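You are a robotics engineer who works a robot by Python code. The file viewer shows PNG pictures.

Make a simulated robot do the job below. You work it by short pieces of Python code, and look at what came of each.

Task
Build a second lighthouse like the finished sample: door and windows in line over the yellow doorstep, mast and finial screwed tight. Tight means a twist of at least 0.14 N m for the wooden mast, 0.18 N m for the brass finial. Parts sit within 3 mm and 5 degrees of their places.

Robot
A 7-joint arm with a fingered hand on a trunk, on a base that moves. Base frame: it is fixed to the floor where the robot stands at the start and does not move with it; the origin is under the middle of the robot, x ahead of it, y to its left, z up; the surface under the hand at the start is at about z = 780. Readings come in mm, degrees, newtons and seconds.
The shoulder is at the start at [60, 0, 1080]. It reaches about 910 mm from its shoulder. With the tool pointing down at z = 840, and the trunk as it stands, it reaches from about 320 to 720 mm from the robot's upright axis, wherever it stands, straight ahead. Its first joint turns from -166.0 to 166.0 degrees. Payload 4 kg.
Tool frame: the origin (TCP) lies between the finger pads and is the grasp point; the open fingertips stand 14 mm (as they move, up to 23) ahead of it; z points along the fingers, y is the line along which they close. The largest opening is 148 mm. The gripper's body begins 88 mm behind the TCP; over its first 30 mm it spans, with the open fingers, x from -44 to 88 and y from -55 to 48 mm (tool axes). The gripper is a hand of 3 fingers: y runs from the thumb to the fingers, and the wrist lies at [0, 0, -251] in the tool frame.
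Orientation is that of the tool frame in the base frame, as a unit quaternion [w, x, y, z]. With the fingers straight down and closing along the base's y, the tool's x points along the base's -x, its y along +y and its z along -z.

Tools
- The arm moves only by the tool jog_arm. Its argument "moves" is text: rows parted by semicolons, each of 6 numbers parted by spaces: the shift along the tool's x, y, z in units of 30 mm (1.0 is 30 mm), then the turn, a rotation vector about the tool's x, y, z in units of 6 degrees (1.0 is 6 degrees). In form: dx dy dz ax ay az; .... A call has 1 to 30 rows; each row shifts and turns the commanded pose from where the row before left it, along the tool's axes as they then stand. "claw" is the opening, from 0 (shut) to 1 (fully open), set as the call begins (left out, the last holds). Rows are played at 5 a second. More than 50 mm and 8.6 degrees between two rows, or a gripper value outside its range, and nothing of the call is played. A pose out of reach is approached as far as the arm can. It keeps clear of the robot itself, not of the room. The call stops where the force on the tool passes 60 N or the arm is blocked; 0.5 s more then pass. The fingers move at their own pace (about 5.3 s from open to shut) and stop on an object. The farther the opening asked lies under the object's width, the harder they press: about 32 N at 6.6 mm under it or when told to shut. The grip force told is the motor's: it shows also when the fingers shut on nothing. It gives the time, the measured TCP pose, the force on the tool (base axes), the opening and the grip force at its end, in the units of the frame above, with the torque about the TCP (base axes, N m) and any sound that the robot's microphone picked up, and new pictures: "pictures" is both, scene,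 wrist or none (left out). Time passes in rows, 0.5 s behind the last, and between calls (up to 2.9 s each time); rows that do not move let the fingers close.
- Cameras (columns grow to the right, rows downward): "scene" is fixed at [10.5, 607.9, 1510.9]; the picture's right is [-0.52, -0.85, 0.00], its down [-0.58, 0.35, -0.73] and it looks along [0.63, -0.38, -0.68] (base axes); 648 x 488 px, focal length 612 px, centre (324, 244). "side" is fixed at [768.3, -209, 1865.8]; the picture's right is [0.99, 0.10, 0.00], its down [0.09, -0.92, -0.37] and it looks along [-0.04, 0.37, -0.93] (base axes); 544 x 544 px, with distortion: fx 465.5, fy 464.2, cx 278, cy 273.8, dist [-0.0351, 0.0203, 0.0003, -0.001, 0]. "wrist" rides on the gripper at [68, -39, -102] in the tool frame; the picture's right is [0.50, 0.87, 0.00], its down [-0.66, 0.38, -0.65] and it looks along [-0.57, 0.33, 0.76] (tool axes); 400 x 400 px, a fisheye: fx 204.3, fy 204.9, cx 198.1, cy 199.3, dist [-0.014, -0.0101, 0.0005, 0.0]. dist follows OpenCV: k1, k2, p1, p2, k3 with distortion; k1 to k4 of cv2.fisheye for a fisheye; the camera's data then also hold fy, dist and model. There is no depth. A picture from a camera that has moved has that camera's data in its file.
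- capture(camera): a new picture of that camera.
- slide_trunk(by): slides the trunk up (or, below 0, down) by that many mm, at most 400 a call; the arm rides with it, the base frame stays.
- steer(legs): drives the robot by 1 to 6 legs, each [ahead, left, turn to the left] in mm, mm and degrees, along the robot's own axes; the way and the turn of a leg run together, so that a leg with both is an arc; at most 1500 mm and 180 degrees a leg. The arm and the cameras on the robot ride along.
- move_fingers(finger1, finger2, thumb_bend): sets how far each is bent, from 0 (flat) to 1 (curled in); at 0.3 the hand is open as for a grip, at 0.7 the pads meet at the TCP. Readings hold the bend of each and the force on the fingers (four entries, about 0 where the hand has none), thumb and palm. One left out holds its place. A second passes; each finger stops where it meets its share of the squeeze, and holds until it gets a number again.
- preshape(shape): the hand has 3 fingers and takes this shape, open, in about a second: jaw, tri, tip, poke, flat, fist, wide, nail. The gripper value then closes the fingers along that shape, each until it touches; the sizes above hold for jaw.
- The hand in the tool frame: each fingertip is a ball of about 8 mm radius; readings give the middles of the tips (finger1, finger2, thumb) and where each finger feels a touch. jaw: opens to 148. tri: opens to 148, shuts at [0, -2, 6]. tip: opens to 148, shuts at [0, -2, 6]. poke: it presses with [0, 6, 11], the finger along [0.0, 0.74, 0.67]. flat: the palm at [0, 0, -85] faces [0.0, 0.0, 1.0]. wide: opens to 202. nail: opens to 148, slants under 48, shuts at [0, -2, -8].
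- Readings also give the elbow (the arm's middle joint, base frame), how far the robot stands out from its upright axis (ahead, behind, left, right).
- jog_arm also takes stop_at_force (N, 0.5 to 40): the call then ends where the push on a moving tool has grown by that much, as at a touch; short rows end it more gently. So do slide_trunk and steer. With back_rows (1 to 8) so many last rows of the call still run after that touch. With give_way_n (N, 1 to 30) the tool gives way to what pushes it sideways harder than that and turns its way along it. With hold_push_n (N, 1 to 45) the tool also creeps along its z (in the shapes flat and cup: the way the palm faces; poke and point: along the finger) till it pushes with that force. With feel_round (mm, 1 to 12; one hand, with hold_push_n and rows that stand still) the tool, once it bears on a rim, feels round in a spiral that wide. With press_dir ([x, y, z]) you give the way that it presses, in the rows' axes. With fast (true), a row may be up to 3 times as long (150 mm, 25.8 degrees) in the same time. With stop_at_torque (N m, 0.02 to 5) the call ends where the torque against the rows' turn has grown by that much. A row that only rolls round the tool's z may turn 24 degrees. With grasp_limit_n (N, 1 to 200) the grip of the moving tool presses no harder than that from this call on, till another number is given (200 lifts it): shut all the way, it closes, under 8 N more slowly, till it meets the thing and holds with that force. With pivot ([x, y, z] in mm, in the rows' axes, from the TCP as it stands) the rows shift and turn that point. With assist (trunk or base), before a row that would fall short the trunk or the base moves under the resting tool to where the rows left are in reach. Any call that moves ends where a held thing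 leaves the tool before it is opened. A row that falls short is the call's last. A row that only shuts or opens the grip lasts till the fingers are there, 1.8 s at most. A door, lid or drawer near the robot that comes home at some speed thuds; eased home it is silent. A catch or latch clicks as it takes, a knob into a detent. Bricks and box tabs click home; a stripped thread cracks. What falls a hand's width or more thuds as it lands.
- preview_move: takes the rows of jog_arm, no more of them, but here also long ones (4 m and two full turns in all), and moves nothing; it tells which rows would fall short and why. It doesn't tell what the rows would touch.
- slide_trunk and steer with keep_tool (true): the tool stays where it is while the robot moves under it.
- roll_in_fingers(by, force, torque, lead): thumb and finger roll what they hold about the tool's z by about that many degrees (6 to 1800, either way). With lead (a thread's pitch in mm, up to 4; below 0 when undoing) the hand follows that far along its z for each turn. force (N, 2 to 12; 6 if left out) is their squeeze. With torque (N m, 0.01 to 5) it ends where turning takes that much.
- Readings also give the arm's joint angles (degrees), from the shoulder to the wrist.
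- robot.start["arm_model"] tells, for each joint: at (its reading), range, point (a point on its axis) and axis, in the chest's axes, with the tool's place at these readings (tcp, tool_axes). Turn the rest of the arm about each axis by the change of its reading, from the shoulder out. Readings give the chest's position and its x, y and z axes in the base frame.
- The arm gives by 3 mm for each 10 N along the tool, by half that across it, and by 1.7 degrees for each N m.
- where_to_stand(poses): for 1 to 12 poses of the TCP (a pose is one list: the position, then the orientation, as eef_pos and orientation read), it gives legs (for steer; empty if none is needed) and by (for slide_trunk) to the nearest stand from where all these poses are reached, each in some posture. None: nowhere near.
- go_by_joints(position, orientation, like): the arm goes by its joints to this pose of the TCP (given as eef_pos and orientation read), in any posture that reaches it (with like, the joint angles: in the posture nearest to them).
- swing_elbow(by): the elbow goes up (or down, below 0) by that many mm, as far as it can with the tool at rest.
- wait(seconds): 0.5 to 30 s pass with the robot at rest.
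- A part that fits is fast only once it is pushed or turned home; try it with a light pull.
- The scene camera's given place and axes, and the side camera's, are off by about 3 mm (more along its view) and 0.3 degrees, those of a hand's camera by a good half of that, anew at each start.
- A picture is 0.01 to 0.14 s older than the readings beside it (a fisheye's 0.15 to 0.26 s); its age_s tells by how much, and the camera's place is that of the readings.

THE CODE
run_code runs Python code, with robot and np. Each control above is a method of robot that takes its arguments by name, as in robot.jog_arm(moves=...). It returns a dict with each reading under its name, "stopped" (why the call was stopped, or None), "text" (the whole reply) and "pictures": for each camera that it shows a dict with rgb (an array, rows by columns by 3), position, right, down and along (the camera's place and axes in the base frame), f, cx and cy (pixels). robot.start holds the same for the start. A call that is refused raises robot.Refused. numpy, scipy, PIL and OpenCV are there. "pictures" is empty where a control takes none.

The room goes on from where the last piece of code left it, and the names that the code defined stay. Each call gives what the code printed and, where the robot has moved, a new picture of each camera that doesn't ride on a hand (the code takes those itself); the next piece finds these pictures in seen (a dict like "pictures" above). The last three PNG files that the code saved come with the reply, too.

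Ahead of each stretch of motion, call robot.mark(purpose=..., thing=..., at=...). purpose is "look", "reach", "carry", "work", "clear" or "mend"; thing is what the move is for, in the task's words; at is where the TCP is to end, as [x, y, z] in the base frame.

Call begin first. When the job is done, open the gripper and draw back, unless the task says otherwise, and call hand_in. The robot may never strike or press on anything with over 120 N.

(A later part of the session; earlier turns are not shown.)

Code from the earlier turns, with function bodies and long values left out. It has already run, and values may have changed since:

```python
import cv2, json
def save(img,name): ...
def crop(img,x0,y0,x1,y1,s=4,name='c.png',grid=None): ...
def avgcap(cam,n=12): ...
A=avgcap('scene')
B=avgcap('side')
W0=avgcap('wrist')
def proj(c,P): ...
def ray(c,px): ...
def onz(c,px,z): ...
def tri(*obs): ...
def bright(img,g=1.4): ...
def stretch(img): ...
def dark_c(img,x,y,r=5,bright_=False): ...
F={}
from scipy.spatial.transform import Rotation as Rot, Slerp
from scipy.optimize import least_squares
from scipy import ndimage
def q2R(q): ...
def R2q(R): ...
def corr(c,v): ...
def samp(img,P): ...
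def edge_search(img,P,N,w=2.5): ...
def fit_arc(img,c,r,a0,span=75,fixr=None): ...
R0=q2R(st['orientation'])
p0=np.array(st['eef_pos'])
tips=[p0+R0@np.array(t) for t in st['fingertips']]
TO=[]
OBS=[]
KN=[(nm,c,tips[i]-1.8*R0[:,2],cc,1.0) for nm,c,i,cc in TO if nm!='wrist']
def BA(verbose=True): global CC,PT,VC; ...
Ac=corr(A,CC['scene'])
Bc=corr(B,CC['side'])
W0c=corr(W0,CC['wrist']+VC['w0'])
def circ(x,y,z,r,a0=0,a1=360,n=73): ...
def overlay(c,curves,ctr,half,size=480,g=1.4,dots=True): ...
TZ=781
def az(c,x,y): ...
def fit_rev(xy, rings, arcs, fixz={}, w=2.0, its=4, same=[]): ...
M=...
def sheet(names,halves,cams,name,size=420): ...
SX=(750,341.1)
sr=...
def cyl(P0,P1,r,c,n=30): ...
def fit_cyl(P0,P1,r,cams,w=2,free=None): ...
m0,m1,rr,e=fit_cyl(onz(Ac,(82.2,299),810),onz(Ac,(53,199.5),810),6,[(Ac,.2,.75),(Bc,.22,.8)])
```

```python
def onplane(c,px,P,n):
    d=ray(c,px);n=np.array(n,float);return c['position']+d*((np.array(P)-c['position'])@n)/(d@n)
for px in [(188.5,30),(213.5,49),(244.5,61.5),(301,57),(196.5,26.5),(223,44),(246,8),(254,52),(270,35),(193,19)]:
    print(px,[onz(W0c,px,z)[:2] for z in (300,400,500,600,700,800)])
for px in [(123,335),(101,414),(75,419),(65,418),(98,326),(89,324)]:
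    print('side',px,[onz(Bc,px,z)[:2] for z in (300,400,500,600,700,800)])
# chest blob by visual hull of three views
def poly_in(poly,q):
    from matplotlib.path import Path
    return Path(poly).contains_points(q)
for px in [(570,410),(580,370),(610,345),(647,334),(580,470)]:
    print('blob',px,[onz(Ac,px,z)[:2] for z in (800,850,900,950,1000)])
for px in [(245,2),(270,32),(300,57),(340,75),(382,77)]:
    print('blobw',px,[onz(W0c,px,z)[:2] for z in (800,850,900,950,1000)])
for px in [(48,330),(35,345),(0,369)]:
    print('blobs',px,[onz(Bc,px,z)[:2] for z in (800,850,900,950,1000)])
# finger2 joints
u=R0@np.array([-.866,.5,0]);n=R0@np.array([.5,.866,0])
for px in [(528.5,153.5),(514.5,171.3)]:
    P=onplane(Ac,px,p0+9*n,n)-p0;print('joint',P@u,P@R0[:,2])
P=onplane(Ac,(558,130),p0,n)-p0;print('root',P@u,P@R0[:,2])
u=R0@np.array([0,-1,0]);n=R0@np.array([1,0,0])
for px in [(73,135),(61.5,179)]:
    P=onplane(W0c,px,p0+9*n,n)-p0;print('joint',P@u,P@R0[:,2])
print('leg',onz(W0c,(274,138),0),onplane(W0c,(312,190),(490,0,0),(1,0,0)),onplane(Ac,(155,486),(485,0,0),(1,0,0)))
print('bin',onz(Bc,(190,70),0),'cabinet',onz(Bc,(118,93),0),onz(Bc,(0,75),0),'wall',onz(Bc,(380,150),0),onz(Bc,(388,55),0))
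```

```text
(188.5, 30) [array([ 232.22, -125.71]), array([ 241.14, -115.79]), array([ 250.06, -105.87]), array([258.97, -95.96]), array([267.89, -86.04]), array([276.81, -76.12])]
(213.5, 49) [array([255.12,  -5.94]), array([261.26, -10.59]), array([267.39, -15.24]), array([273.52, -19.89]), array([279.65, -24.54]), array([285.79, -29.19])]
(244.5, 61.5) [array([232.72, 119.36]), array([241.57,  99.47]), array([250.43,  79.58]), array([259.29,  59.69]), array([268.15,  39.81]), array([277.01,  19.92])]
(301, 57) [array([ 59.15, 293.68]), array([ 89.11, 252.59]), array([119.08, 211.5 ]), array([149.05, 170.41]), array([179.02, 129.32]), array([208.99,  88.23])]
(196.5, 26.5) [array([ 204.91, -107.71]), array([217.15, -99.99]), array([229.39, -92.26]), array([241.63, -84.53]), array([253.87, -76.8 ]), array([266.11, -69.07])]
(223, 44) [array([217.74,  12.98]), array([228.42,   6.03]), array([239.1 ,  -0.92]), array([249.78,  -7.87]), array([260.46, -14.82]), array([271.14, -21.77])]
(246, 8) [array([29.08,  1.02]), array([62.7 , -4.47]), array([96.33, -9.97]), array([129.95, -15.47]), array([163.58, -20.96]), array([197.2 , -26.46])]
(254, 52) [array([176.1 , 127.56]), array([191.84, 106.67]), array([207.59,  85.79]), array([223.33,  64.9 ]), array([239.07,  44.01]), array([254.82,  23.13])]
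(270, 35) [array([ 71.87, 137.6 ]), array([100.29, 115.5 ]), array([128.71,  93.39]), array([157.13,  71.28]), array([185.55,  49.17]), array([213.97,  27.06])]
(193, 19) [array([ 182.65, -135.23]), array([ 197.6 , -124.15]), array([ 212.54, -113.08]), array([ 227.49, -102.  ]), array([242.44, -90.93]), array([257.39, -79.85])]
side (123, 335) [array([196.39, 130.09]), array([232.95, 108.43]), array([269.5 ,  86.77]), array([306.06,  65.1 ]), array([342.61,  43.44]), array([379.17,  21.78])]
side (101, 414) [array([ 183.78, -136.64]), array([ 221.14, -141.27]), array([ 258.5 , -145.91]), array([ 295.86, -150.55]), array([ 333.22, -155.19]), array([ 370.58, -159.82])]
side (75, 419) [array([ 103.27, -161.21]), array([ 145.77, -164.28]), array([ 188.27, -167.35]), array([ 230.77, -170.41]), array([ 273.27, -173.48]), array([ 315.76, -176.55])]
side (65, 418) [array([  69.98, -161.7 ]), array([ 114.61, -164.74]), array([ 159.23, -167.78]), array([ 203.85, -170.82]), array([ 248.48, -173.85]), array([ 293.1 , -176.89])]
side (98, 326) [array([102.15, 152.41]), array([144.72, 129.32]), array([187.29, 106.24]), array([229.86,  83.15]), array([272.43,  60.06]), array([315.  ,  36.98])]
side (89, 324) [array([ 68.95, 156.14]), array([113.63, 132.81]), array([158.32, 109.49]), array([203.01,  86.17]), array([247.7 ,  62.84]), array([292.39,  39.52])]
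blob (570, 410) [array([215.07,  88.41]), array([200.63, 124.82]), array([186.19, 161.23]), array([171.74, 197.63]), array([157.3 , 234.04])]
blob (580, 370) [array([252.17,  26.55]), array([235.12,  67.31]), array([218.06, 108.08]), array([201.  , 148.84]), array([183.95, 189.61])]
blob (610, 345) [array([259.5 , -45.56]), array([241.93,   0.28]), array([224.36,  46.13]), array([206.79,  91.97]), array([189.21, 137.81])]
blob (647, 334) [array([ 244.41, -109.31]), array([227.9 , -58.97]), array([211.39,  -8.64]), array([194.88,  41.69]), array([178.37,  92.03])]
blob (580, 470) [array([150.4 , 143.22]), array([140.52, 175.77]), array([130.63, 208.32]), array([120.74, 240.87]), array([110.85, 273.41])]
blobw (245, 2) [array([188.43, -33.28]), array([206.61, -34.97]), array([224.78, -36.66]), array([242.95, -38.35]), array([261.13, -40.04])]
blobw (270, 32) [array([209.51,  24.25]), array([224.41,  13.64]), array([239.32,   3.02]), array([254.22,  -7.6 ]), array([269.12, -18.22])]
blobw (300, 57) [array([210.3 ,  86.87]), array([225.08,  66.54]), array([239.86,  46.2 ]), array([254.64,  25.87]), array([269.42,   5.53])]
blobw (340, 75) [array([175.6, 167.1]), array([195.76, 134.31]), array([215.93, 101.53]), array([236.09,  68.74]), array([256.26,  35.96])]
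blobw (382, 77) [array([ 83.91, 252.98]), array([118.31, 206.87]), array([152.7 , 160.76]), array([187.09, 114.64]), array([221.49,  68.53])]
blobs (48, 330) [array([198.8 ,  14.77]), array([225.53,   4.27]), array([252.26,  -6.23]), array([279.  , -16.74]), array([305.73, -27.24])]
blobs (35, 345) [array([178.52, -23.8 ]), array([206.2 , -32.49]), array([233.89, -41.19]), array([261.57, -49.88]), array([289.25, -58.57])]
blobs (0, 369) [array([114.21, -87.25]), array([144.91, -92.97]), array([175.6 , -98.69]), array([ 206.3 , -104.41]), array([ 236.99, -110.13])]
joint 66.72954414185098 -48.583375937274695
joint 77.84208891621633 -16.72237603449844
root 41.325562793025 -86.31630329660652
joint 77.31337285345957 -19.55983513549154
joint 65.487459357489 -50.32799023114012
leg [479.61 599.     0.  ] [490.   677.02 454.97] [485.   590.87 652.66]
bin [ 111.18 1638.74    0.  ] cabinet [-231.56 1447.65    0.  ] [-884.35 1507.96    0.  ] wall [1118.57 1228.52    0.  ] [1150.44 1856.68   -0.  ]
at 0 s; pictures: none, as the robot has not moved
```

```python
AM=robot.start['arm_model'];aP=np.array(AM['point']);aX=np.array(AM['axis']);aX/=np.linalg.norm(aX,axis=1)[:,None];aQ=np.array(AM['at']);aR=np.array(AM['range'])
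def FK(q,stand):
    Rb=Rot.from_euler('z',stand[2],degrees=True).as_matrix();R=Rb.copy();t=np.array([stand[0],stand[1],stand[3]],float)
    pts=[];axs=[]
    for i in range(7):
        pts.append(R@aP[i]+t);axs.append(R@aX[i])
        Ri=Rot.from_rotvec(aX[i]*np.radians(q[i]-aQ[i])).as_matrix()
        t=t+R@(aP[i]-Ri@aP[i]);R=R@Ri
    return R@np.array(AM['tcp'])+t,R@np.array(AM['tool_axes']).T,np.array(pts),np.array(axs)
def IK(p,Rt,q0,stand,its=40):
    q=np.array(q0,float)
    for it in range(its):
        P,R,pts,axs=FK(q,stand);e=np.r_[(p-P)/300,Rot.from_matrix(Rt@R.T).as_rotvec()]
        if np.linalg.norm(e)<1e-4: break
        J=np.vstack([np.cross(axs,P-pts).T/300,axs.T])
        dq=np.degrees(J.T@np.linalg.solve(J@J.T+1e-4*np.eye(6),e));dq*=min(1,10/np.abs(dq).max())
        q=np.clip(q+dq,aR[:,0],aR[:,1])
    return q,np.linalg.norm(e)*300
def Rz(a): return Rot.from_euler('z',a,degrees=True).as_matrix()
def Rax(ax,a): ax=np.array(ax,float);return Rot.from_rotvec(ax/np.linalg.norm(ax)*np.radians(a)).as_matrix()
def hv(a): return np.array([np.cos(np.radians(a)),np.sin(np.radians(a)),0.])
DOWN=np.diag([-1.,1,-1])
def Rdown(yaw,tilt=0,toward=0):
    # fingers down, yawed; then fingers leaned by tilt so that they point toward azimuth 'toward'
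    return Rax(hv(toward-90),tilt)@Rz(yaw)@DOWN
def plan(p0,R0_,way,v=40,w=7.5,ease=3,smooth=25):
    # way: list of (p,R); rounded corners, eased ends; returns list of poses, one per row
    Ps=[np.array(p0,float)]+[np.array(a,float) for a,b in way];Rs=[R0_]
    for a,b in way: Rs.append(Rs[-1] if b is None else b)
    Rr=Rot.from_matrix(np.array(Rs))
    d=[max(np.linalg.norm(Ps[i+1]-Ps[i])/v,np.degrees((Rr[i].inv()*Rr[i+1]).magnitude())/w,1e-3) for i in range(len(way))]
    T=np.r_[0,np.cumsum(d)];tt=np.linspace(0,T[-1],600)
    P=np.stack([np.interp(tt,T,np.array(Ps)[:,k]) for k in range(3)],1);Q=Slerp(T,Rr)(np.clip(tt,0,T[-1])).as_quat()
    for i in range(1,len(Q)):
        if Q[i]@Q[i-1]<0: Q[i]*=-1
    X=np.hstack([P,Q]);k=min(int(smooth/v/T[-1]*600),290)
    if k>0 and len(way)>1:
        Xp=np.vstack([2*X[0]-X[k:0:-1],X,2*X[-1]-X[-2:-k-2:-1]]);X=ndimage.uniform_filter1d(Xp,2*k+1,axis=0)[k:-k]
    n=1
    while True:
        sp=np.array([min(1,(i+1)/(ease+1),(n-i)/(ease+1)) for i in range(n)])
        if sp.sum()>=T[-1]: break
        n+=1
    s=np.cumsum(sp)/sp.sum()*T[-1]
    Y=np.stack([np.interp(s,tt,X[:,k]) for k in range(7)],1)
    return [(y[:3],Rot.from_quat(y[3:]).as_matrix()) for y in Y]
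def torows(p,R,poses):
    rows=[]
    for p2,R2 in poses:
        rows.append(np.r_[R.T@(p2-p)/30,np.degrees(Rot.from_matrix(R.T@R2).as_rotvec())/6]);p,R=p2,R2
    return rows
def fmt(rows): return '; '.join(' '.join('%.5f'%x for x in r) for r in rows)
def simulate(poses,q,stand,every=3):
    for i,(p,R) in enumerate(poses):
        q,e=IK(p,R,q,stand)
        if i%every==0 or i==len(poses)-1 or e>1:
            pts=FK(q,stand)[2];print(i,np.round(p),np.round(q),'err %.1f'%e,'elb',np.round(pts[3]),'wr',np.round(pts[5]))
    return q
print([onz(Bc,p,781) for p in [(194.5,124.5),(140,296),(63,543),(370,543)]])
stand=(155,390,0,1155)
mdir=np.array([1030-715,559.6-587.2,0]);mdir/=np.linalg.norm(mdir);myaw=np.degrees(np.arctan2(mdir[1],mdir[0]));print(myaw)
mend_=np.array([1030,559.4,811.]);G=mend_-212*mdir;print(G)
q=aQ.copy();p,R,_,_=FK(q,stand)
q=simulate(plan(p,R,[(G+[-60,0,120],Rdown(myaw)),(G,None)]),q,stand)
def Rside(a):
    z=hv(a);x=np.array([0,0,1.]);return np.stack([x,np.cross(z,x),z],1)
for a in (-90,-110):
    print(a);q1=simulate(plan(G,Rdown(myaw),[(G+[0,0,60],None),((640,540,1000),Rax([0,1,0],20)@Rdown(-20)),((540,330,1060),Rax(hv(a+90),35)@Rside(a)),((586,150,1060),Rside(a))]),q,stand)
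```

```text
[array([436.2 , 660.68, 781.  ]), array([391.93, 127.41, 781.  ]), array([ 346.74, -419.4 ,  781.  ]), array([ 975.12, -353.39,  781.  ])]
-5.007413627760992
[818.81 577.9  811.  ]
0 [ 536.  390. 1088.] [ -4.  -0.  -4. 125.  -0.  55. -90.] err 0.0 elb [ 249.  390. 1492.] wr [ 536.  390. 1338.]
3 [ 596.  441. 1046.] [ -8.  13.  -0. 117.   0.  50. -81.] err 0.0 elb [ 326.  405. 1475.] wr [ 596.  441. 1296.]
6 [676. 508. 989.] [-14.  31.   1.  99.  -1.  49. -72.] err 0.0 elb [ 416.  440. 1423.] wr [ 676.  508. 1240.]
9 [755. 573. 931.] [-18.  51.   1.  74.  -1.  55. -66.] err 0.0 elb [ 485.  480. 1338.] wr [ 755.  573. 1182.]
12 [806. 578. 838.] [-17.  70.   1.  53.  -1.  57. -67.] err 0.0 elb [ 529.  489. 1235.] wr [ 805.  578. 1088.]
14 [819. 578. 811.] [-17.  77.   1.  44.  -1.  59. -67.] err 0.0 elb [ 536.  489. 1196.] wr [ 819.  578. 1062.]
-90
0 [819. 578. 821.] [-17.  76.   1.  45.  -1.  60. -67.] err 0.0 elb [ 535.  489. 1204.] wr [ 819.  578. 1072.]
3 [788. 571. 893.] [-17.  63.   0.  56.   0.  63. -65.] err 0.0 elb [ 518.  483. 1273.] wr [ 803.  573. 1143.]
6 [694. 551. 961.] [-17.  48.   0.  76.   3.  70. -59.] err 0.0 elb [ 478.  469. 1353.] wr [ 754.  554. 1204.]
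9 [ 631.  522. 1005.] [-16.  41.   1.  83.   1.  79. -62.] err 0.0 elb [ 453.  459. 1386.] wr [ 729.  542. 1235.]
12 [ 611.  480. 1017.] [-16.  41.   2.  84.  -9.  86. -77.] err 0.0 elb [ 452.  461. 1387.] wr [ 722.  552. 1230.]
15 [ 592.  438. 1029.] [-17.  38.   3.  91. -21.  87. -92.] err 0.0 elb [ 439.  463. 1398.] wr [ 694.  562. 1221.]
18 [ 572.  396. 1041.] [ -18.   33.    5.  103.  -33.   84. -104.] err 0.0 elb [ 416.  460. 1418.] wr [ 646.  564. 1212.]
21 [ 552.  354. 1053.] [ -19.   26.    6.  118.  -45.   78. -114.] err 0.0 elb [ 383.  451. 1443.] wr [ 582.  551. 1205.]
24 [ 552.  283. 1060.] [ -18.   26.    2.  128.  -62.   76. -115.] err 0.0 elb [ 386.  445. 1442.] wr [ 552.  508. 1169.]
27 [ 579.  178. 1060.] [ -14.   41.   -9.  124.  -80.   81. -106.] err 0.0 elb [ 457.  444. 1386.] wr [ 579.  428. 1084.]
29 [ 586.  150. 1060.] [ -13.   46.  -12.  122.  -84.   82. -103.] err 0.0 elb [ 477.  440. 1364.] wr [ 586.  401. 1060.]
-110
0 [819. 578. 821.] [-17.  76.   1.  45.  -1.  60. -67.] err 0.0 elb [ 535.  489. 1204.] wr [ 819.  578. 1071.]
3 [790. 572. 892.] [-17.  64.   0.  56.   0.  63. -65.] err 0.0 elb [ 519.  484. 1271.] wr [ 804.  573. 1142.]
6 [697. 552. 959.] [-17.  48.   0.  75.   3.  70. -59.] err 0.0 elb [ 479.  470. 1351.] wr [ 756.  555. 1202.]
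9 [ 631.  521. 1005.] [-15.  41.   1.  83.   2.  79. -62.] err 0.0 elb [ 453.  456. 1386.] wr [ 730.  537. 1235.]
12 [ 608.  472. 1019.] [-15.  41.   2.  84.  -7.  87. -78.] err 0.0 elb [ 455.  453. 1386.] wr [ 728.  536. 1230.]
15 [ 584.  423. 1033.] [-14.  39.   3.  90. -19.  90. -93.] err 0.0 elb [ 445.  451. 1396.] wr [ 706.  537. 1221.]
18 [ 561.  374. 1048.] [ -14.   34.    4.  102.  -31.   88. -107.] err 0.0 elb [ 425.  447. 1414.] wr [ 663.  534. 1211.]
21 [ 544.  317. 1060.] [ -14.   30.    4.  114.  -44.   84. -117.] err 0.0 elb [ 406.  440. 1430.] wr [ 617.  515. 1194.]
24 [ 572.  206. 1060.] [ -10.   44.   -5.  108.  -60.   90. -117.] err 0.0 elb [ 470.  433. 1374.] wr [ 656.  437. 1107.]
27 [ 586.  150. 1060.] [  -8.   52.  -11.  103.  -67.   92. -116.] err 0.0 elb [ 500.  423. 1334.] wr [ 672.  386. 1060.]
at 0 s; pictures: none, as the robot has not moved
```

```python
L=robot.start
def upd(r,show=True):
    global L
    L=r
    if show: print('t',r['time_s'],'stop',r['stopped'],'| p',r['eef_pos'],'F',r['ft_force'],'T',r['torque'],'open',r['opening'],'grip',r['finger_force'],'\n  bend',r['bend'],'ff',r['finger forces'],'tips',r['fingertips'],'\n  q',r['joint angles'],{k:v for k,v in r.items() if k not in robot.start})
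    return r
def pose(): return np.array(L['eef_pos'],float),q2R(L['orientation'])
def cur_stand():
    ax=np.array(L['chest axes']);c=L['chest position'];return (c[0],c[1],np.degrees(np.arctan2(ax[0][1],ax[0][0])),c[2])
robot.mark(purpose='reach',thing='wooden mast',at=[850,580,811])
upd(robot.slide_trunk(by=70))
upd(robot.steer(legs=[[150,420,0]]));print(L['text'])
W1=avgcap('wrist',6)
crop(bright(W1['rgb']),0,0,400,400,3,'a.png',20)
print([onz(Ac,p,803) for p in [(57,286.5),(95,274.5),(59,291),(39,213.5),(72.5,204.5)]])
```

```text
t 1.4 stop None | p [373.4, -6.3, 1086.0] F [0.6, -0.4, -0.5] T [0.01, -0.04, 0.0] open 148.1 grip 0.2 
  bend [0.3, 0.3, 0.3] ff [0.1, 0.0, 0.0, 0.0, 0.1, 0.0] tips [[70.6, 40.9, 6.5], [-70.7, 41.2, 6.1], [0.8, -81.7, 6.0]] 
  q [-4.4, -1.9, -5.3, 125.7, -0.2, 56.3, -90.7] {}
t 4.3 stop None | p [526.3, 411.9, 1086.6] F [0.3, 0.3, -0.1] T [0.02, -0.02, 0.01] open 148.1 grip 0.0 
  bend [0.3, 0.3, 0.3] ff [0.0, 0.1, 0.0, 0.0, 0.0, 0.0] tips [[70.6, 40.9, 6.5], [-70.7, 41.2, 6.1], [0.8, -81.7, 6.0]] 
  q [-4.4, -1.9, -5.3, 125.7, -0.2, 56.3, -90.8] {}
time_s: 4.3
eef_pos: [526.3, 411.9, 1086.6]
orientation: [0.0, 0.001, 1.0, 0.0]
ft_force: [0.3, 0.3, -0.1]
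torque: [0.02, -0.02, 0.01]
opening: 148.1
finger_force: 0.0
shape: jaw
bend: [0.3, 0.3, 0.3]
finger forces: [0.0, 0.1, 0.0, 0.0, 0.0, 0.0]
fingertips: [[70.6, 40.9, 6.5], [-70.7, 41.2, 6.1], [0.8, -81.7, 6.0]]
joint angles: [-4.4, -1.9, -5.3, 125.7, -0.2, 56.3, -90.8]
elbow: [237.0, 416.9, 1486.5]
trunk travel left (down, up): [-584.0, 6.0]
robot x, y, heading: [150.6, 418.2, 0.0]
stands out: [457.0, 336.0, 333.0, 296.0]
chest position: [152.0, 418.6, 1149.5]
chest axes: [[1.0, -0.0039, -0.0002], [0.0039, 1.0, -0.0004], [0.0002, 0.0004, 1.0]]
[array([793.07, 609.9 , 803.  ]), array([788.25, 551.15, 803.  ]), array([781.63, 609.69, 803.  ]), array([992.04, 591.79, 803.  ]), array([986.74, 533.83, 803.  ])]
at 4 s; pictures: scene, side, a.png
```

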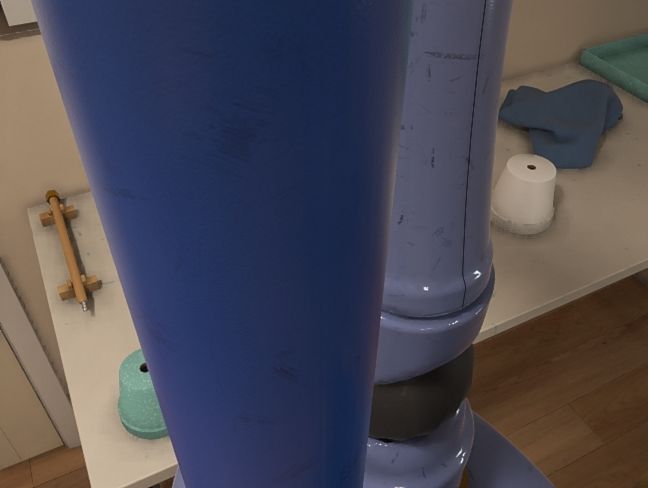

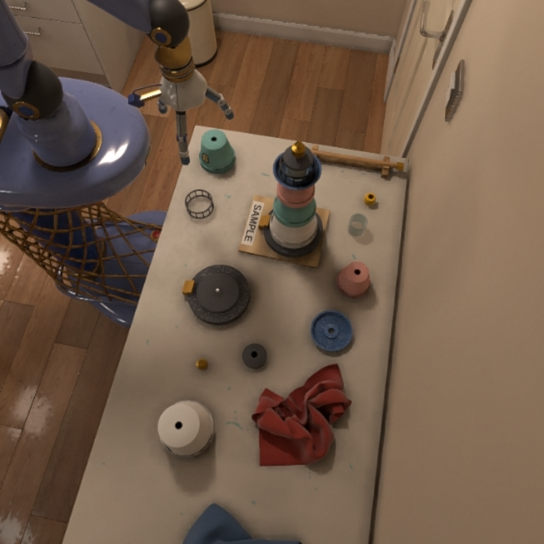

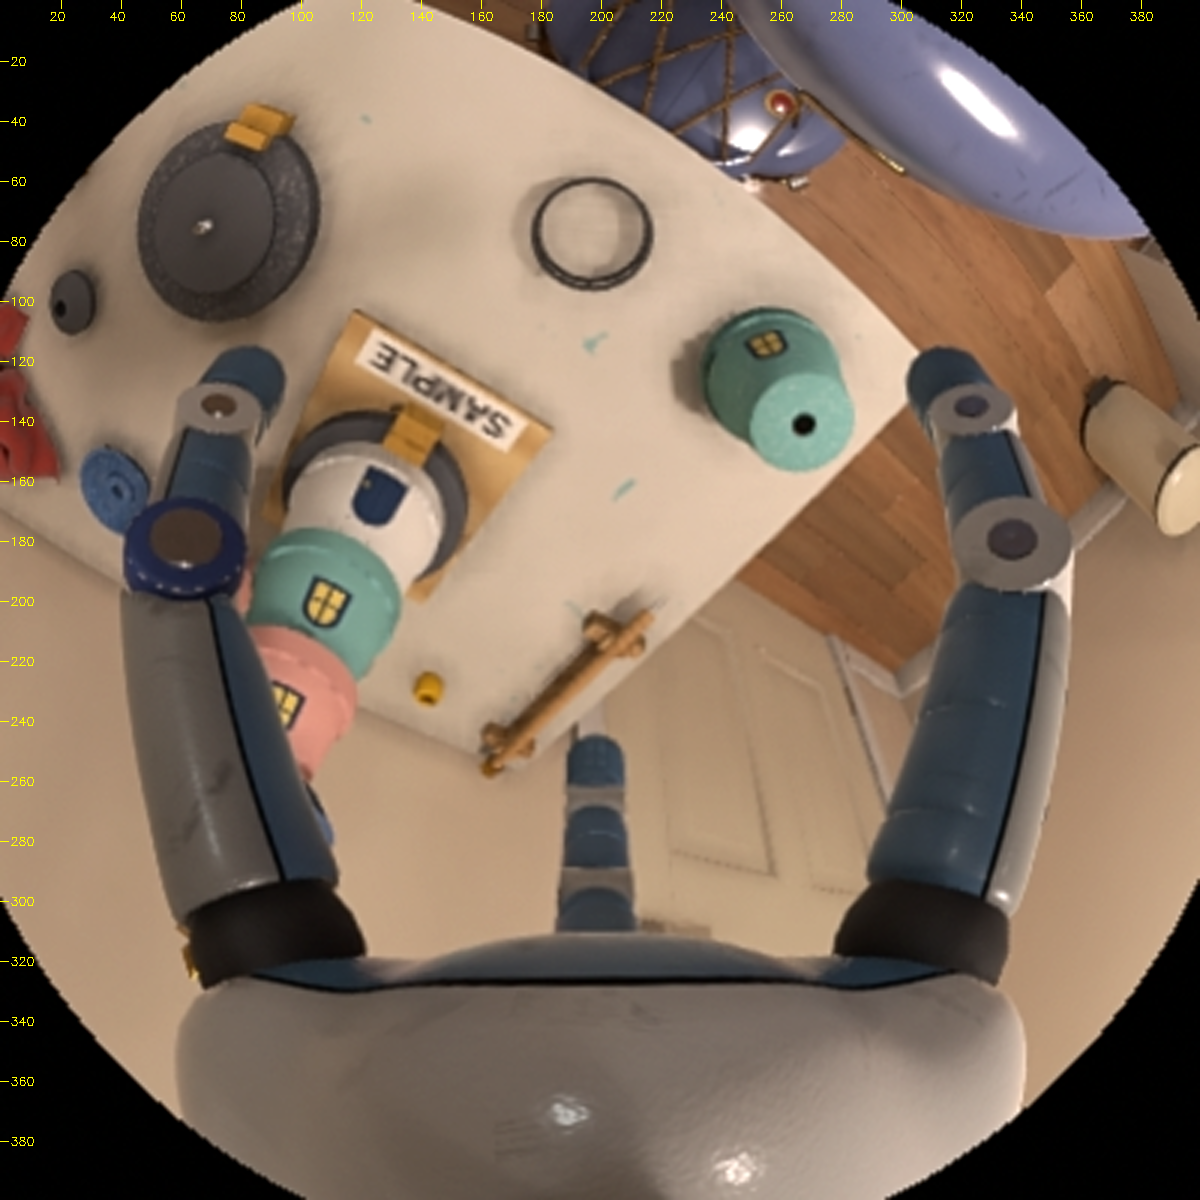

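```python
OB={'sample':[(750,341,75,812),(750,341,59,925),(750,341,50,1090),(750,341,29,1121),(750,341,13,1160)],
 'white':[(563.5,-167.7,58,803),(563.5,-167.7,50,887)],'teal':[(520.3,550.2,48,799),(520.3,550.2,40,868)],'pink':[(911.6,218,40,796),(911.6,218,33,853)],
 'saucer':[(864.3,86.5,50,799)],'roof':[(691,7.7,28,807)],'rail':[(496,394.3,37,811)],'glass':[(914.5,370.5,23,825)],'bead':[(945,455.8,16,807)],'finial':[(573.7,-24.7,13,818)],'base':[(586.5,149.8,75,808)],'cloth':[(810,-110,115,840)]}
wall_n=np.array([-(607+353.4),1051.4-975.1,0]);wall_n/=np.linalg.norm(wall_n)
def body_pts(q,stand,tipR):
    P,R,pts,_=FK(q,stand);S=[]
    def cap(a,b,r,nm): S.extend([(x,r,nm) for x in np.linspace(a,b,int(np.linalg.norm(b-a)/15)+2)])
    cap(pts[1],pts[3],58,'upper');cap(pts[3],pts[5],48,'fore');cap(pts[5],P+R@[0,0,-130],50,'hand');cap(P+R@[68,-39,-104],P+R@[70,-40,-115],22,'cam')
    for a,tr in zip((30,150,270),np.broadcast_to(tipR,3)):
        u=hv(a);k=max(tr*.6+22,0);cap(P+R@(38*u+[0,0,-88]),P+R@(k*u+[0,0,-45]),11,'fing');cap(P+R@(k*u+[0,0,-45]),P+R@(tr*u+[0,0,10]),9,'fing')
    return S,P,R
def clear(poses,q=None,stand=None,tipR=82,held=[],skip=(),lim=45):
    q=np.array(L['joint angles']) if q is None else q;stand=stand or cur_stand();best={};emax=0;Q=[]
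    for i,(p,R) in enumerate(poses):
        q,e=IK(p,R,q,stand);emax=max(emax,e);Q.append(q);S,P,R=body_pts(q,stand,tipR)
        S+=[(P+R@np.array(x,float),r,'held') for x,r in held]
        X=np.array([s[0] for s in S]);rr=np.array([s[1] for s in S])
        D={'wall':(X-[1051.4,607,0])@wall_n-rr,'table':X[:,2]-rr-TZ}
        for n,cs in OB.items():
            if n in skip: continue
            D[n]=np.min([np.hypot(np.maximum(np.hypot(X[:,0]-x,X[:,1]-y)-r,0),np.maximum(X[:,2]-z,0))-rr for x,y,r,z in cs],0)
        for n,d in D.items():
            j=d.argmin()
            if n not in best or d[j]<best[n][0]: best[n]=(round(float(d[j])),S[j][2],i)
    Q=np.array(Q)
    print('rows',len(poses),'ikerr %.1f'%emax,'qend',np.round(q),'qmin',np.round(Q.min(0)),'qmax',np.round(Q.max(0)),{n:b for n,b in best.items() if b[0]<lim})
    return q
CMD=None
def run(poses,frm=None,show=True,**kw):
    global CMD
    p,R=frm or pose();rows=torows(p,R,poses)
    for i in range(0,len(rows),30):
        r=upd(robot.jog_arm(moves=fmt(rows[i:i+30]),**kw),show)
        if r['stopped']: print(r['text']);CMD=pose();return r
    CMD=poses[-1];p,R=pose()
    if show: print('  err',p-CMD[0],np.degrees(Rot.from_matrix(R@CMD[1].T).as_rotvec()))
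    return r
Rg=Rdown(myaw,8,myaw);Gm=mend_-180*mdir;G=Gm+Rg@[0,5.5,0];print(G)
pre=G-70*Rg[:,2]
ps=plan(*pose(),[((690,560,1000),Rdown(myaw,5,myaw)),(pre-40*Rg[:,2],Rg),(pre,Rg)])
clear(ps+[(G,Rg)],tipR=60)
print(robot.preview_move(moves=fmt(torows(*pose(),ps+[(G,Rg)])))['text'])
```

```text
[851.17 580.59 811.  ]
rows 16 ikerr 0.0 qend [-16.  75.  -0.  48.  -3.  50. -68.] qmin [-17.  -1.  -5.  48.  -3.  47. -90.] qmax [ -5.  75.   0. 125.   0.  55. -66.] {'table': (4, 'fing', 15)}
every row is in reach
fingertips at the last pose, as now bent (base frame): [[785.0, 626.0, 795.0], [925.0, 614.0, 815.0], [844.0, 498.0, 805.0]]
at 4 s; pictures: scene, side
```

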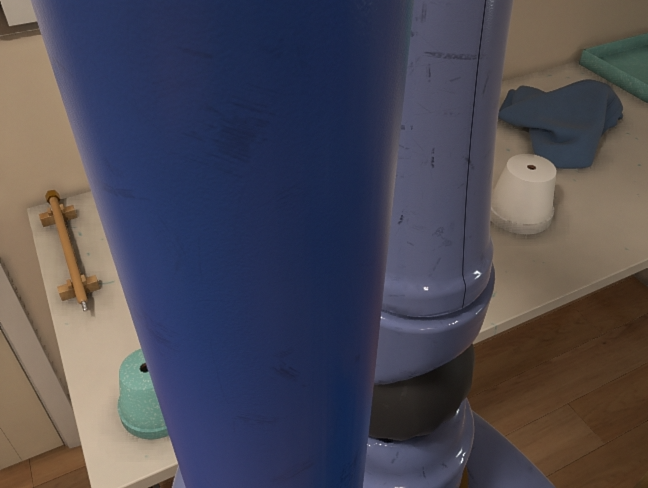

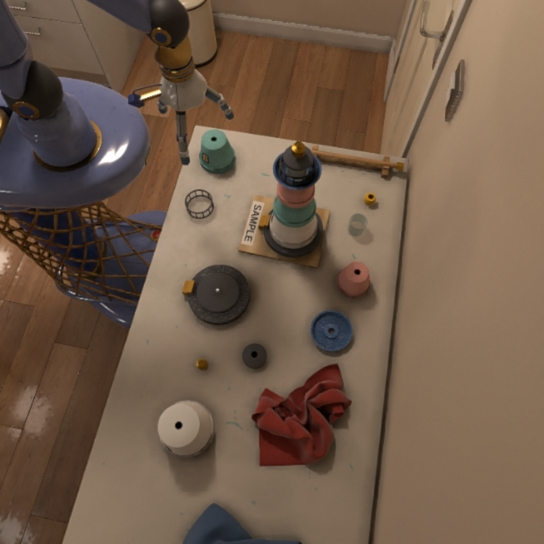

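```python
robot.mark(purpose='reach',thing='wooden mast',at=G.tolist())
run(ps,claw=0.33)
BT=[(0.3,81.7,6.1)]
W2=avgcap('wrist',6);W2c=corr(W2,CC['wrist']);W1c=corr(W1,CC['wrist'])
ma,mb=mend_-295*mdir,mend_-18*mdir
save(overlay(W2c,list(cyl(ma,mb,6,W2c,40))+[circ(945,455.8,807,7.5),circ(914.5,370.5,824,22),np.array([Gm,mend_])],W2c['position']+W2c['along']*100,200,1200,1.2),'a.png')
save(overlay(W1c,list(cyl(ma,mb,6,W1c,20))+[circ(*M[n][0],z,r,n=25) for n in M for z,r in M[n][1][:2]],W1c['position']+W1c['along']*100,200,1400,1.2),'b.png')
```

```text
t 7.9 stop None | p [841.8, 579.8, 879.5] F [0.0, -0.5, -0.8] T [0.02, -0.02, 0.02] open 48.1 grip 0.0 
  bend [0.57, 0.57, 0.57] ff [0.0, 0.0, 0.0, 0.1, 0.1, 0.1] tips [[27.7, 15.2, 6.0], [-28.0, 15.7, 6.4], [0.0, -31.5, 6.0]] 
  q [-15.3, 64.9, 0.8, 55.2, -4.2, 52.7, -67.1] {"joints allow a turn about the tool's z of": [260.0, -120.0]}
  err [ 0.34 -1.64 -0.82] [ 0.14  0.19 -0.15]
at 8 s; pictures: scene, side, a.png, b.png
```

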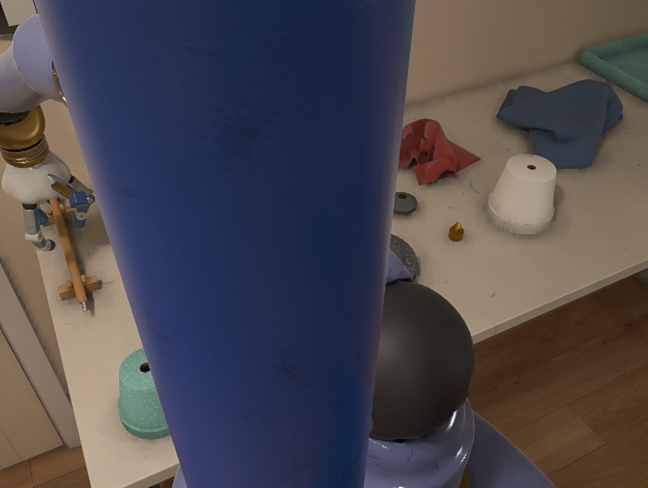

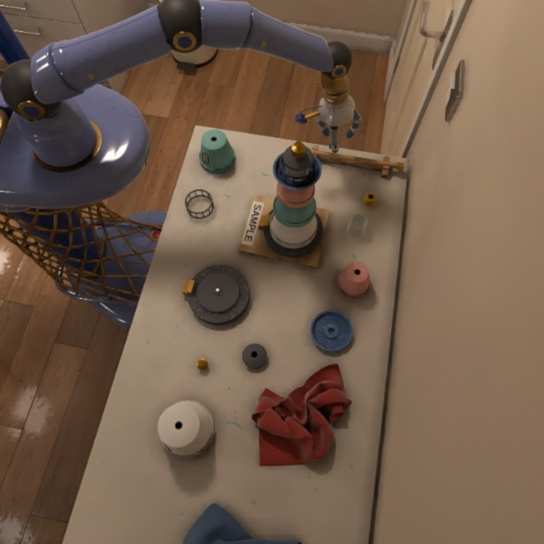

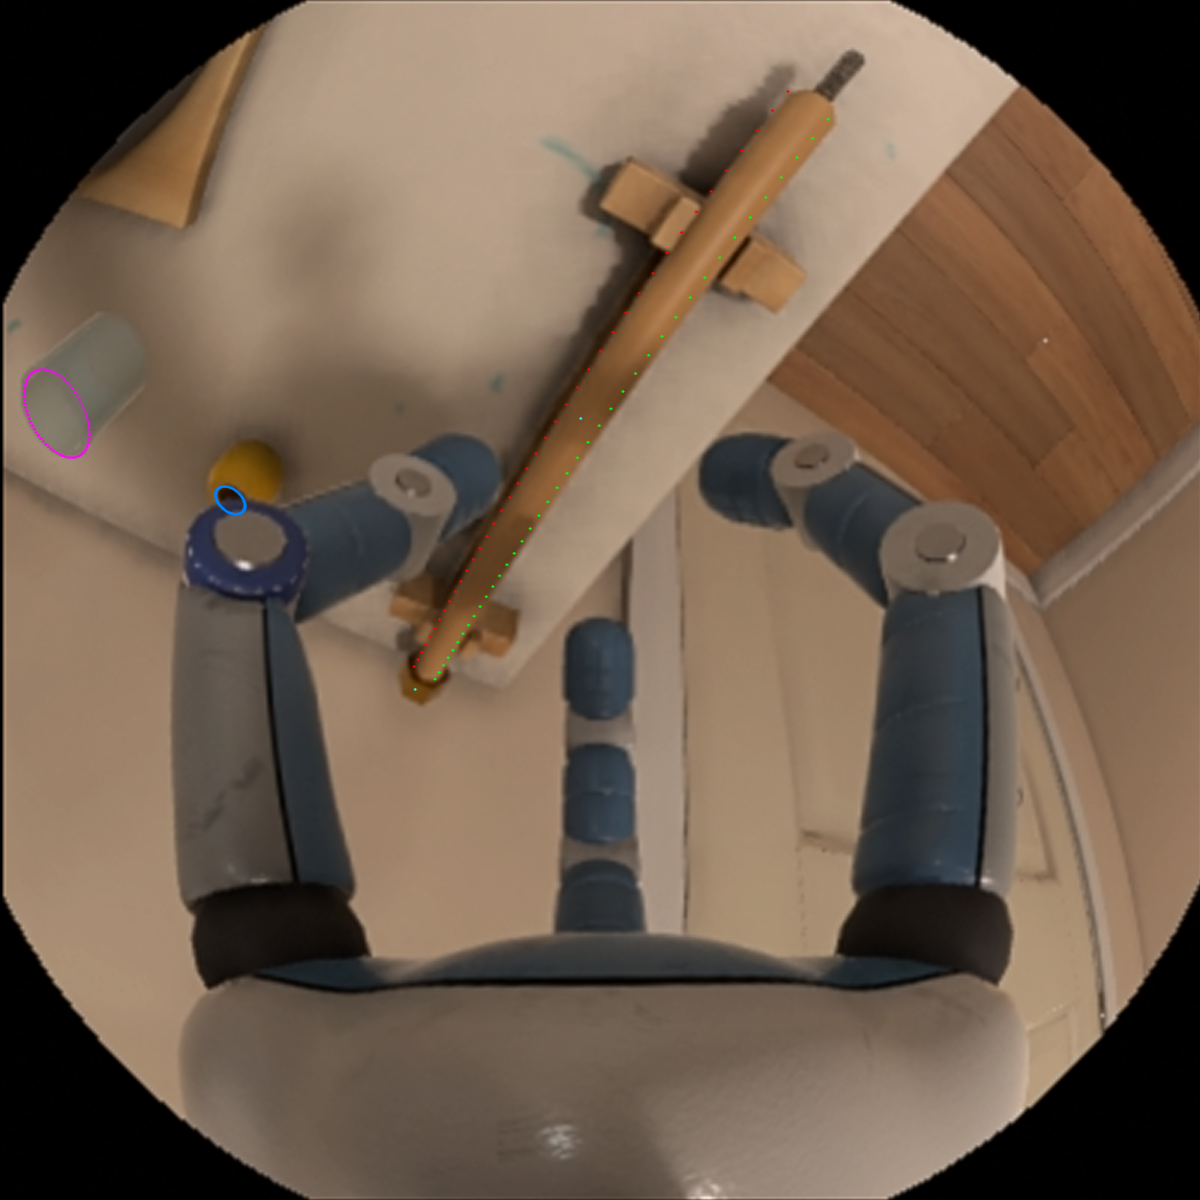

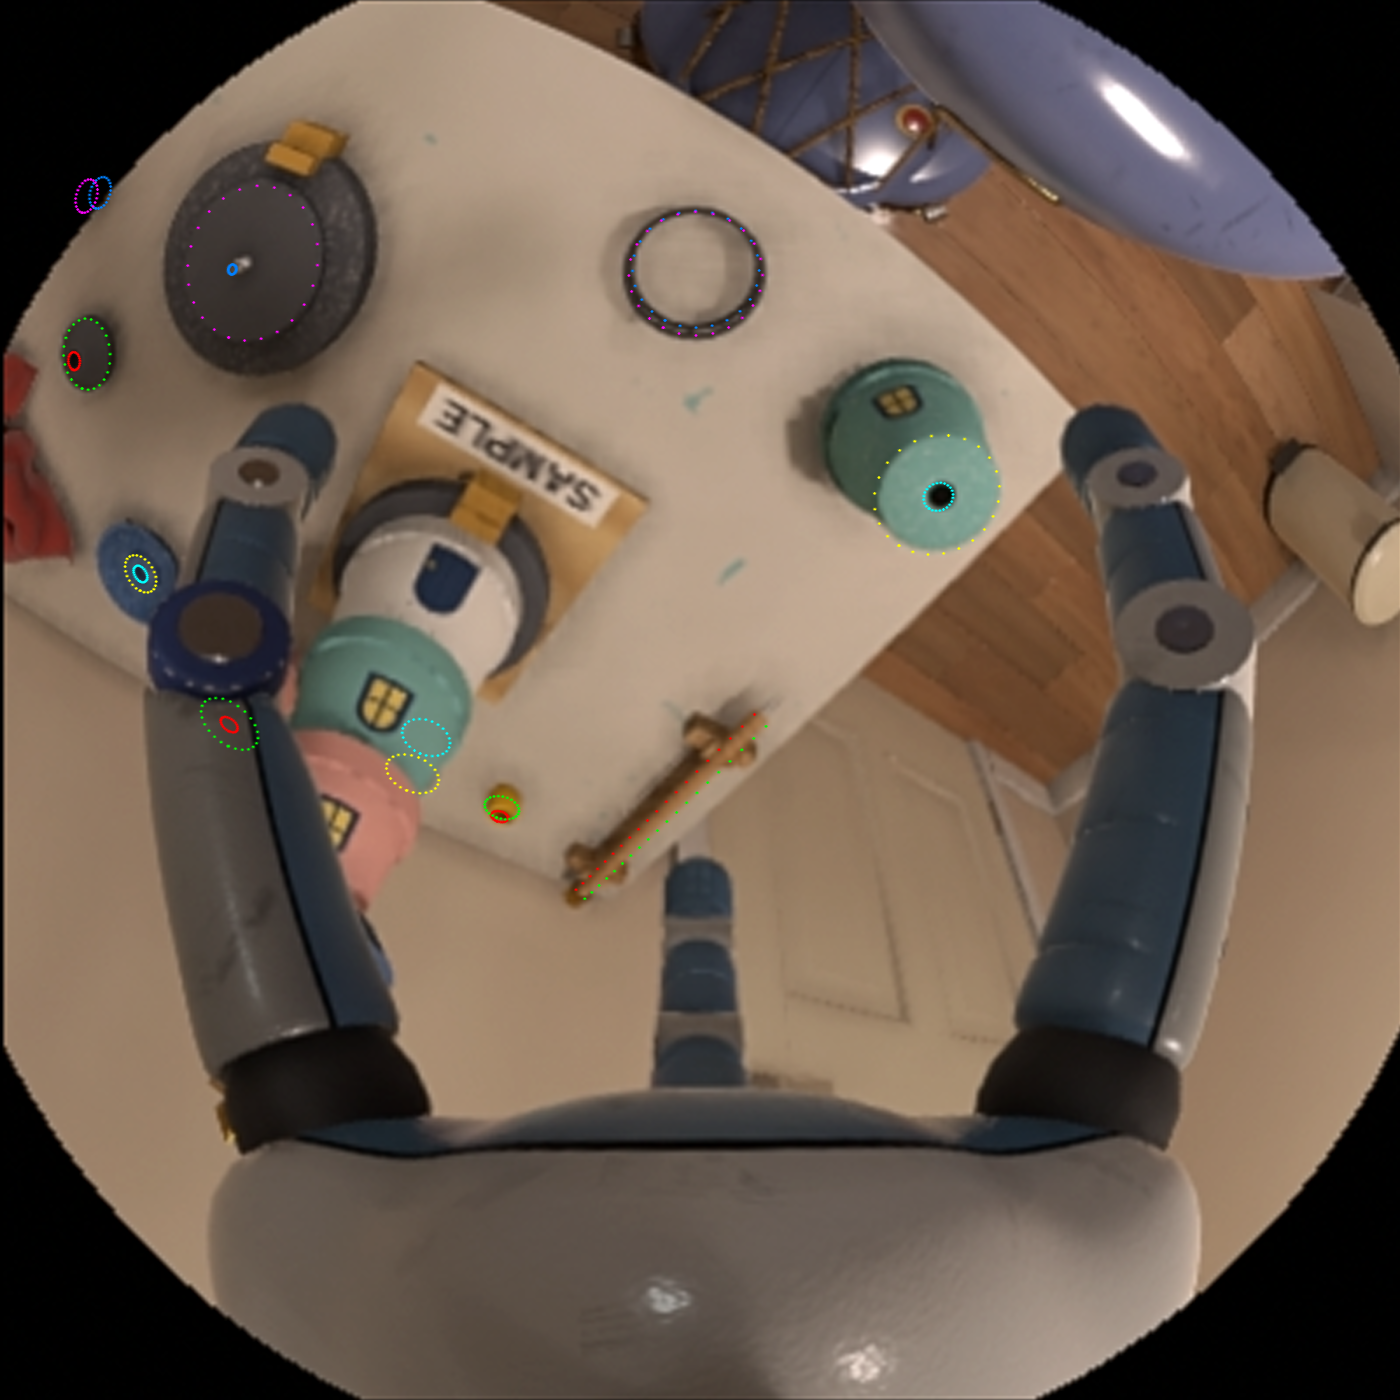

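```python
def addobs(c,vid,items):
    cc=corr(c,CC['wrist'])
    for n,r,s in items:
        g=proj(cc,PT[n])[0];px=dark_c(c['rgb'][...,:1] if n.startswith('sp') else c['rgb'],*g,r);print(n,g,px-g);OBS.append(('wrist',c,n,px,s,vid))
addobs(W1,'w1',[('teal',7,.25),('roof',4,.4),('sp1',7,.5),('sp2',6,.6),('sp5',4,.3),('bead',3,.5)])
OBS.append(('wrist',W1,'board1',np.array([118.3,102.8]),.7,'w1'));OBS.append(('wrist',W1,'board2',np.array([184.5,143.2]),.7,'w1'))
OBS.append(('wrist',W2,'board3',np.array([61.3,75.3]),.7,'w2'));OBS.append(('wrist',W2,'corner',np.array([167,229.]),.8,'w2'))
for n,a,b,w_ in [('sp7',(79.3,233.8),(341.8,171),(165,127.3)),('sp8',(101.5,238.7),(350.3,181.5),(133,135.5)),('sp9',(65.7,323),None,(296.3,49.7))]:
    OBS.append(('scene',A,n,dark_c(A['rgb'][...,:1],*a,3),.3,None));OBS.append(('wrist',W2,n,dark_c(W2['rgb'][...,:1],*w_,4),.3,'w2'))
    print(n,onz(Ac,a,781),onz(W2c,w_,781),b and onz(Bc,b,781))
print(onz(Ac,(87.8,253.6),781))
p,R=pose()
for u,n,pxs in [(R@[0,-1,0],R@[1,0,0],[(137.3,160.5),(82.3,179)]),(R@[.866,.5,0],R@[.5,-.866,0],[(270,152),(313.3,180)])]:
    for px in pxs:
        P=onplane(W2c,px,p+10*n,n)-p;print('joint',P@u,P@R[:,2])
```

```text
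teal [266.62 141.51] [ 0.91 -0.4 ]
roof [ 19.64 102.69] [-0.01 -0.19]
sp1 [196.29 114.51] [ 0.79 -0.61]
sp2 [207.04 163.1 ] [ 0.62 -0.7 ]
sp5 [121.16  39.62] [ 0.33 -0.42]
bead [141.26 232.84] [ 0.76 -0.25]
sp7 [927.64 543.59 781.  ] [867.09 547.7  781.  ] [868.38 544.83 781.  ]
sp8 [894.32 513.82 781.  ] [891.66 516.59 781.  ] [893.28 513.18 781.  ]
sp9 [732.44 618.2  781.  ] [729.02 621.33 781.  ] None
[868.82 545.29 781.  ]
joint 39.7480877312743 -15.490091246194968
joint 58.0676074417603 -43.990223394389496
joint 50.29772457945992 -15.781388934284832
joint 60.21934003838778 -46.684590077128966
at 8 s; pictures: none, as the robot has not moved
```

```python
OBS=[o for o in OBS if not(o[2]=='sp7' and o[0]=='scene')];OBS.append(('scene',A,'sp7',dark_c(A['rgb'][...,:1],87.8,253.6,3),.3,None))
BA()
def recal():
    global Ac,Bc
    Ac=corr(A,CC['scene']);Bc=corr(B,CC['side'])
recal();W2c=corr(W2,CC['wrist']+VC['w2']);W1c=corr(W1,CC['wrist']+VC['w1']);print(VC)
m0,m1,rr,e=fit_cyl(ma,mb,6.5,[(Ac,.2,.75),(W2c,.02,.8)]);print(m0,m1,rr,e)
print('studtip',tri((Ac,(84.6,308.8)),(W2c,(285,19))),'woodtop',tri((Ac,(82.2,300)),(W2c,(273.3,33))),'nutface',tri((Ac,(53,199.5)),(W2c,(142.5,222.5))))
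crop(bright(W2['rgb']),240,5,310,75,10,'a.png',10)
```

```text
{'scene': array([ 3.36,  0.48, -0.47,  0.02,  0.51, -0.08]), 'side': array([ 1.22, -0.52, -1.65, -0.08, -0.03, -0.21]), 'wrist': array([ 0.19, -1.12, -1.8 , -0.14,  0.15,  0.  ])} table 780.8339549856494 cost 12.435484496080303
bead [944.53 457.99 807.  ]
board1 [615.51 274.86 788.25]
board2 [636.69 441.49 788.25]
board3 [839.93 416.66 789.59]
corner [1050.45  609.83  780.83]
nut [1020.26  562.09  810.49]
pink [911.65 219.8  852.71]
roof [691.45   8.67 807.02]
sampletip [ 749.58  342.59 1159.76]
saucer [864.67  87.98 791.41]
sp1 [566.28 433.79 780.83]
sp2 [655.97 513.72 780.84]
sp3 [642.15 -70.64 780.84]
sp4 [495.52  61.42 780.83]
sp5 [487.85 222.94 780.82]
sp6 [433.11  16.49 780.85]
sp7 [868.42 547.02 780.82]
sp8 [893.11 515.19 780.84]
sp9 [730.13 619.85 780.86]
stud [586.42 150.67 824.85]
teal [519.18 551.39 868.12]
white [ 564.12 -167.29  886.43]
{'w0': array([ 0.22, -0.18, -0.1 ,  0.01,  0.04,  0.  ]), 'w1': array([-0.01,  0.19, -0.02, -0.03, -0.01,  0.02]), 'w2': array([-0.19, -0.13,  0.05, -0.  , -0.  , -0.02])}
[736.31 587.28 805.  ] [1012.33  563.92  798.41] [6.96 7.27] 0.28464409896832366
studtip (array([715.97, 588.41, 810.05]), [array([-0.33,  0.04]), array([-0.47, -0.41])]) woodtop (array([732.98, 586.53, 812.63]), [array([-0.25,  0.02]), array([-0.36, -0.32])]) nutface (array([1006.24,  563.57,  811.75]), [array([-0.01,  0.18]), array([-0.14,  0.17])])
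at 8 s; pictures: a.png
```

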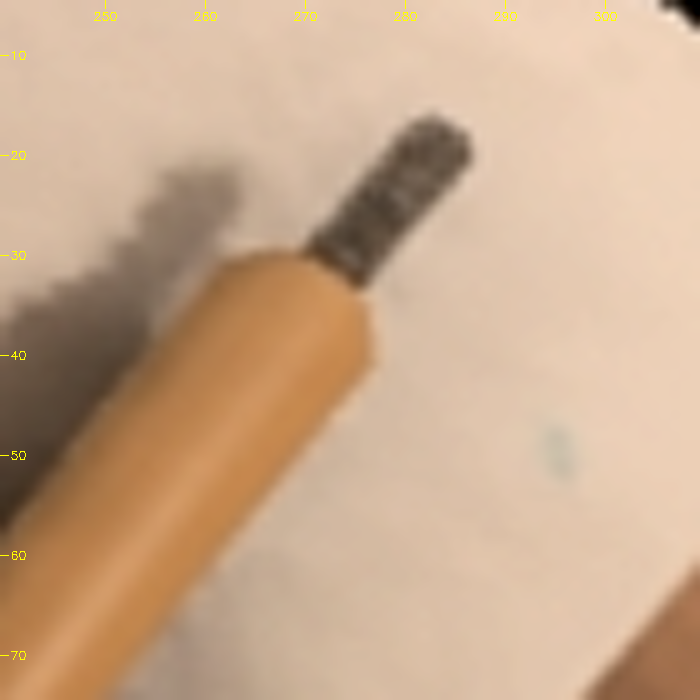

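```python
mdir=np.array([1020.3-716,562.1-588.4,0]);mdir/=np.linalg.norm(mdir);myaw=np.degrees(np.arctan2(mdir[1],mdir[0]))
mend_=np.array([1020.3,562.1,810.5])+9*mdir
Rg=Rdown(myaw,4,myaw);Gm=mend_-182*mdir;G=Gm+Rg@[0,5.0,-5]
ps=plan(*pose(),[(G,Rg)],v=25);clear(ps,tipR=32)
pv=robot.preview_move(moves=fmt(torows(*pose(),ps)))['text'];print(pv)
if 'every row' in pv:
    robot.mark(purpose='reach',thing='wooden mast',at=G.tolist())
    run(ps)
    W3=avgcap('wrist',4);W3c=corr(W3,CC['wrist']);p,R=pose()
    ma,mb=mend_-290*mdir,mend_-18*mdir
    save(overlay(W3c,list(cyl(ma,mb,6.5,W3c,40))+[np.array([Gm,mend_]),np.array([p+R@t for t in np.array(L['fingertips'])])],W3c['position']+W3c['along']*100,200,1000,1.2),'a.png')
```

```text
rows 6 ikerr 0.0 qend [-15.  78.   2.  39.  -4.  59. -69.] qmin [-15.  66.   1.  39.  -4.  53. -69.] qmax [-15.  78.   2.  54.  -4.  59. -67.] {'table': (14, 'fing', 5)}
every row is in reach
fingertips at the last pose, as now bent (base frame): [[821.0, 601.0, 808.0], [877.0, 596.0, 812.0], [845.0, 550.0, 811.0]]
t 9.6 stop None | p [846.4, 582.1, 816.2] F [-0.2, -0.3, 0.6] T [0.0, 0.0, 0.02] open 48.1 grip 0.0 
  bend [0.57, 0.57, 0.57] ff [0.0, 0.0, 0.0, 0.1, 0.0, 0.0] tips [[27.7, 15.2, 6.0], [-28.0, 15.7, 6.4], [0.0, -31.5, 6.0]] 
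  q [-14.6, 77.5, 1.9, 40.7, -3.9, 57.8, -68.4] {"joints allow a turn about the tool's z of": [260.0, -110.0]}
  err [-1.63  0.09  0.71] [-0.07 -0.24  0.  ]
at 10 s; pictures: scene, side, a.png
```

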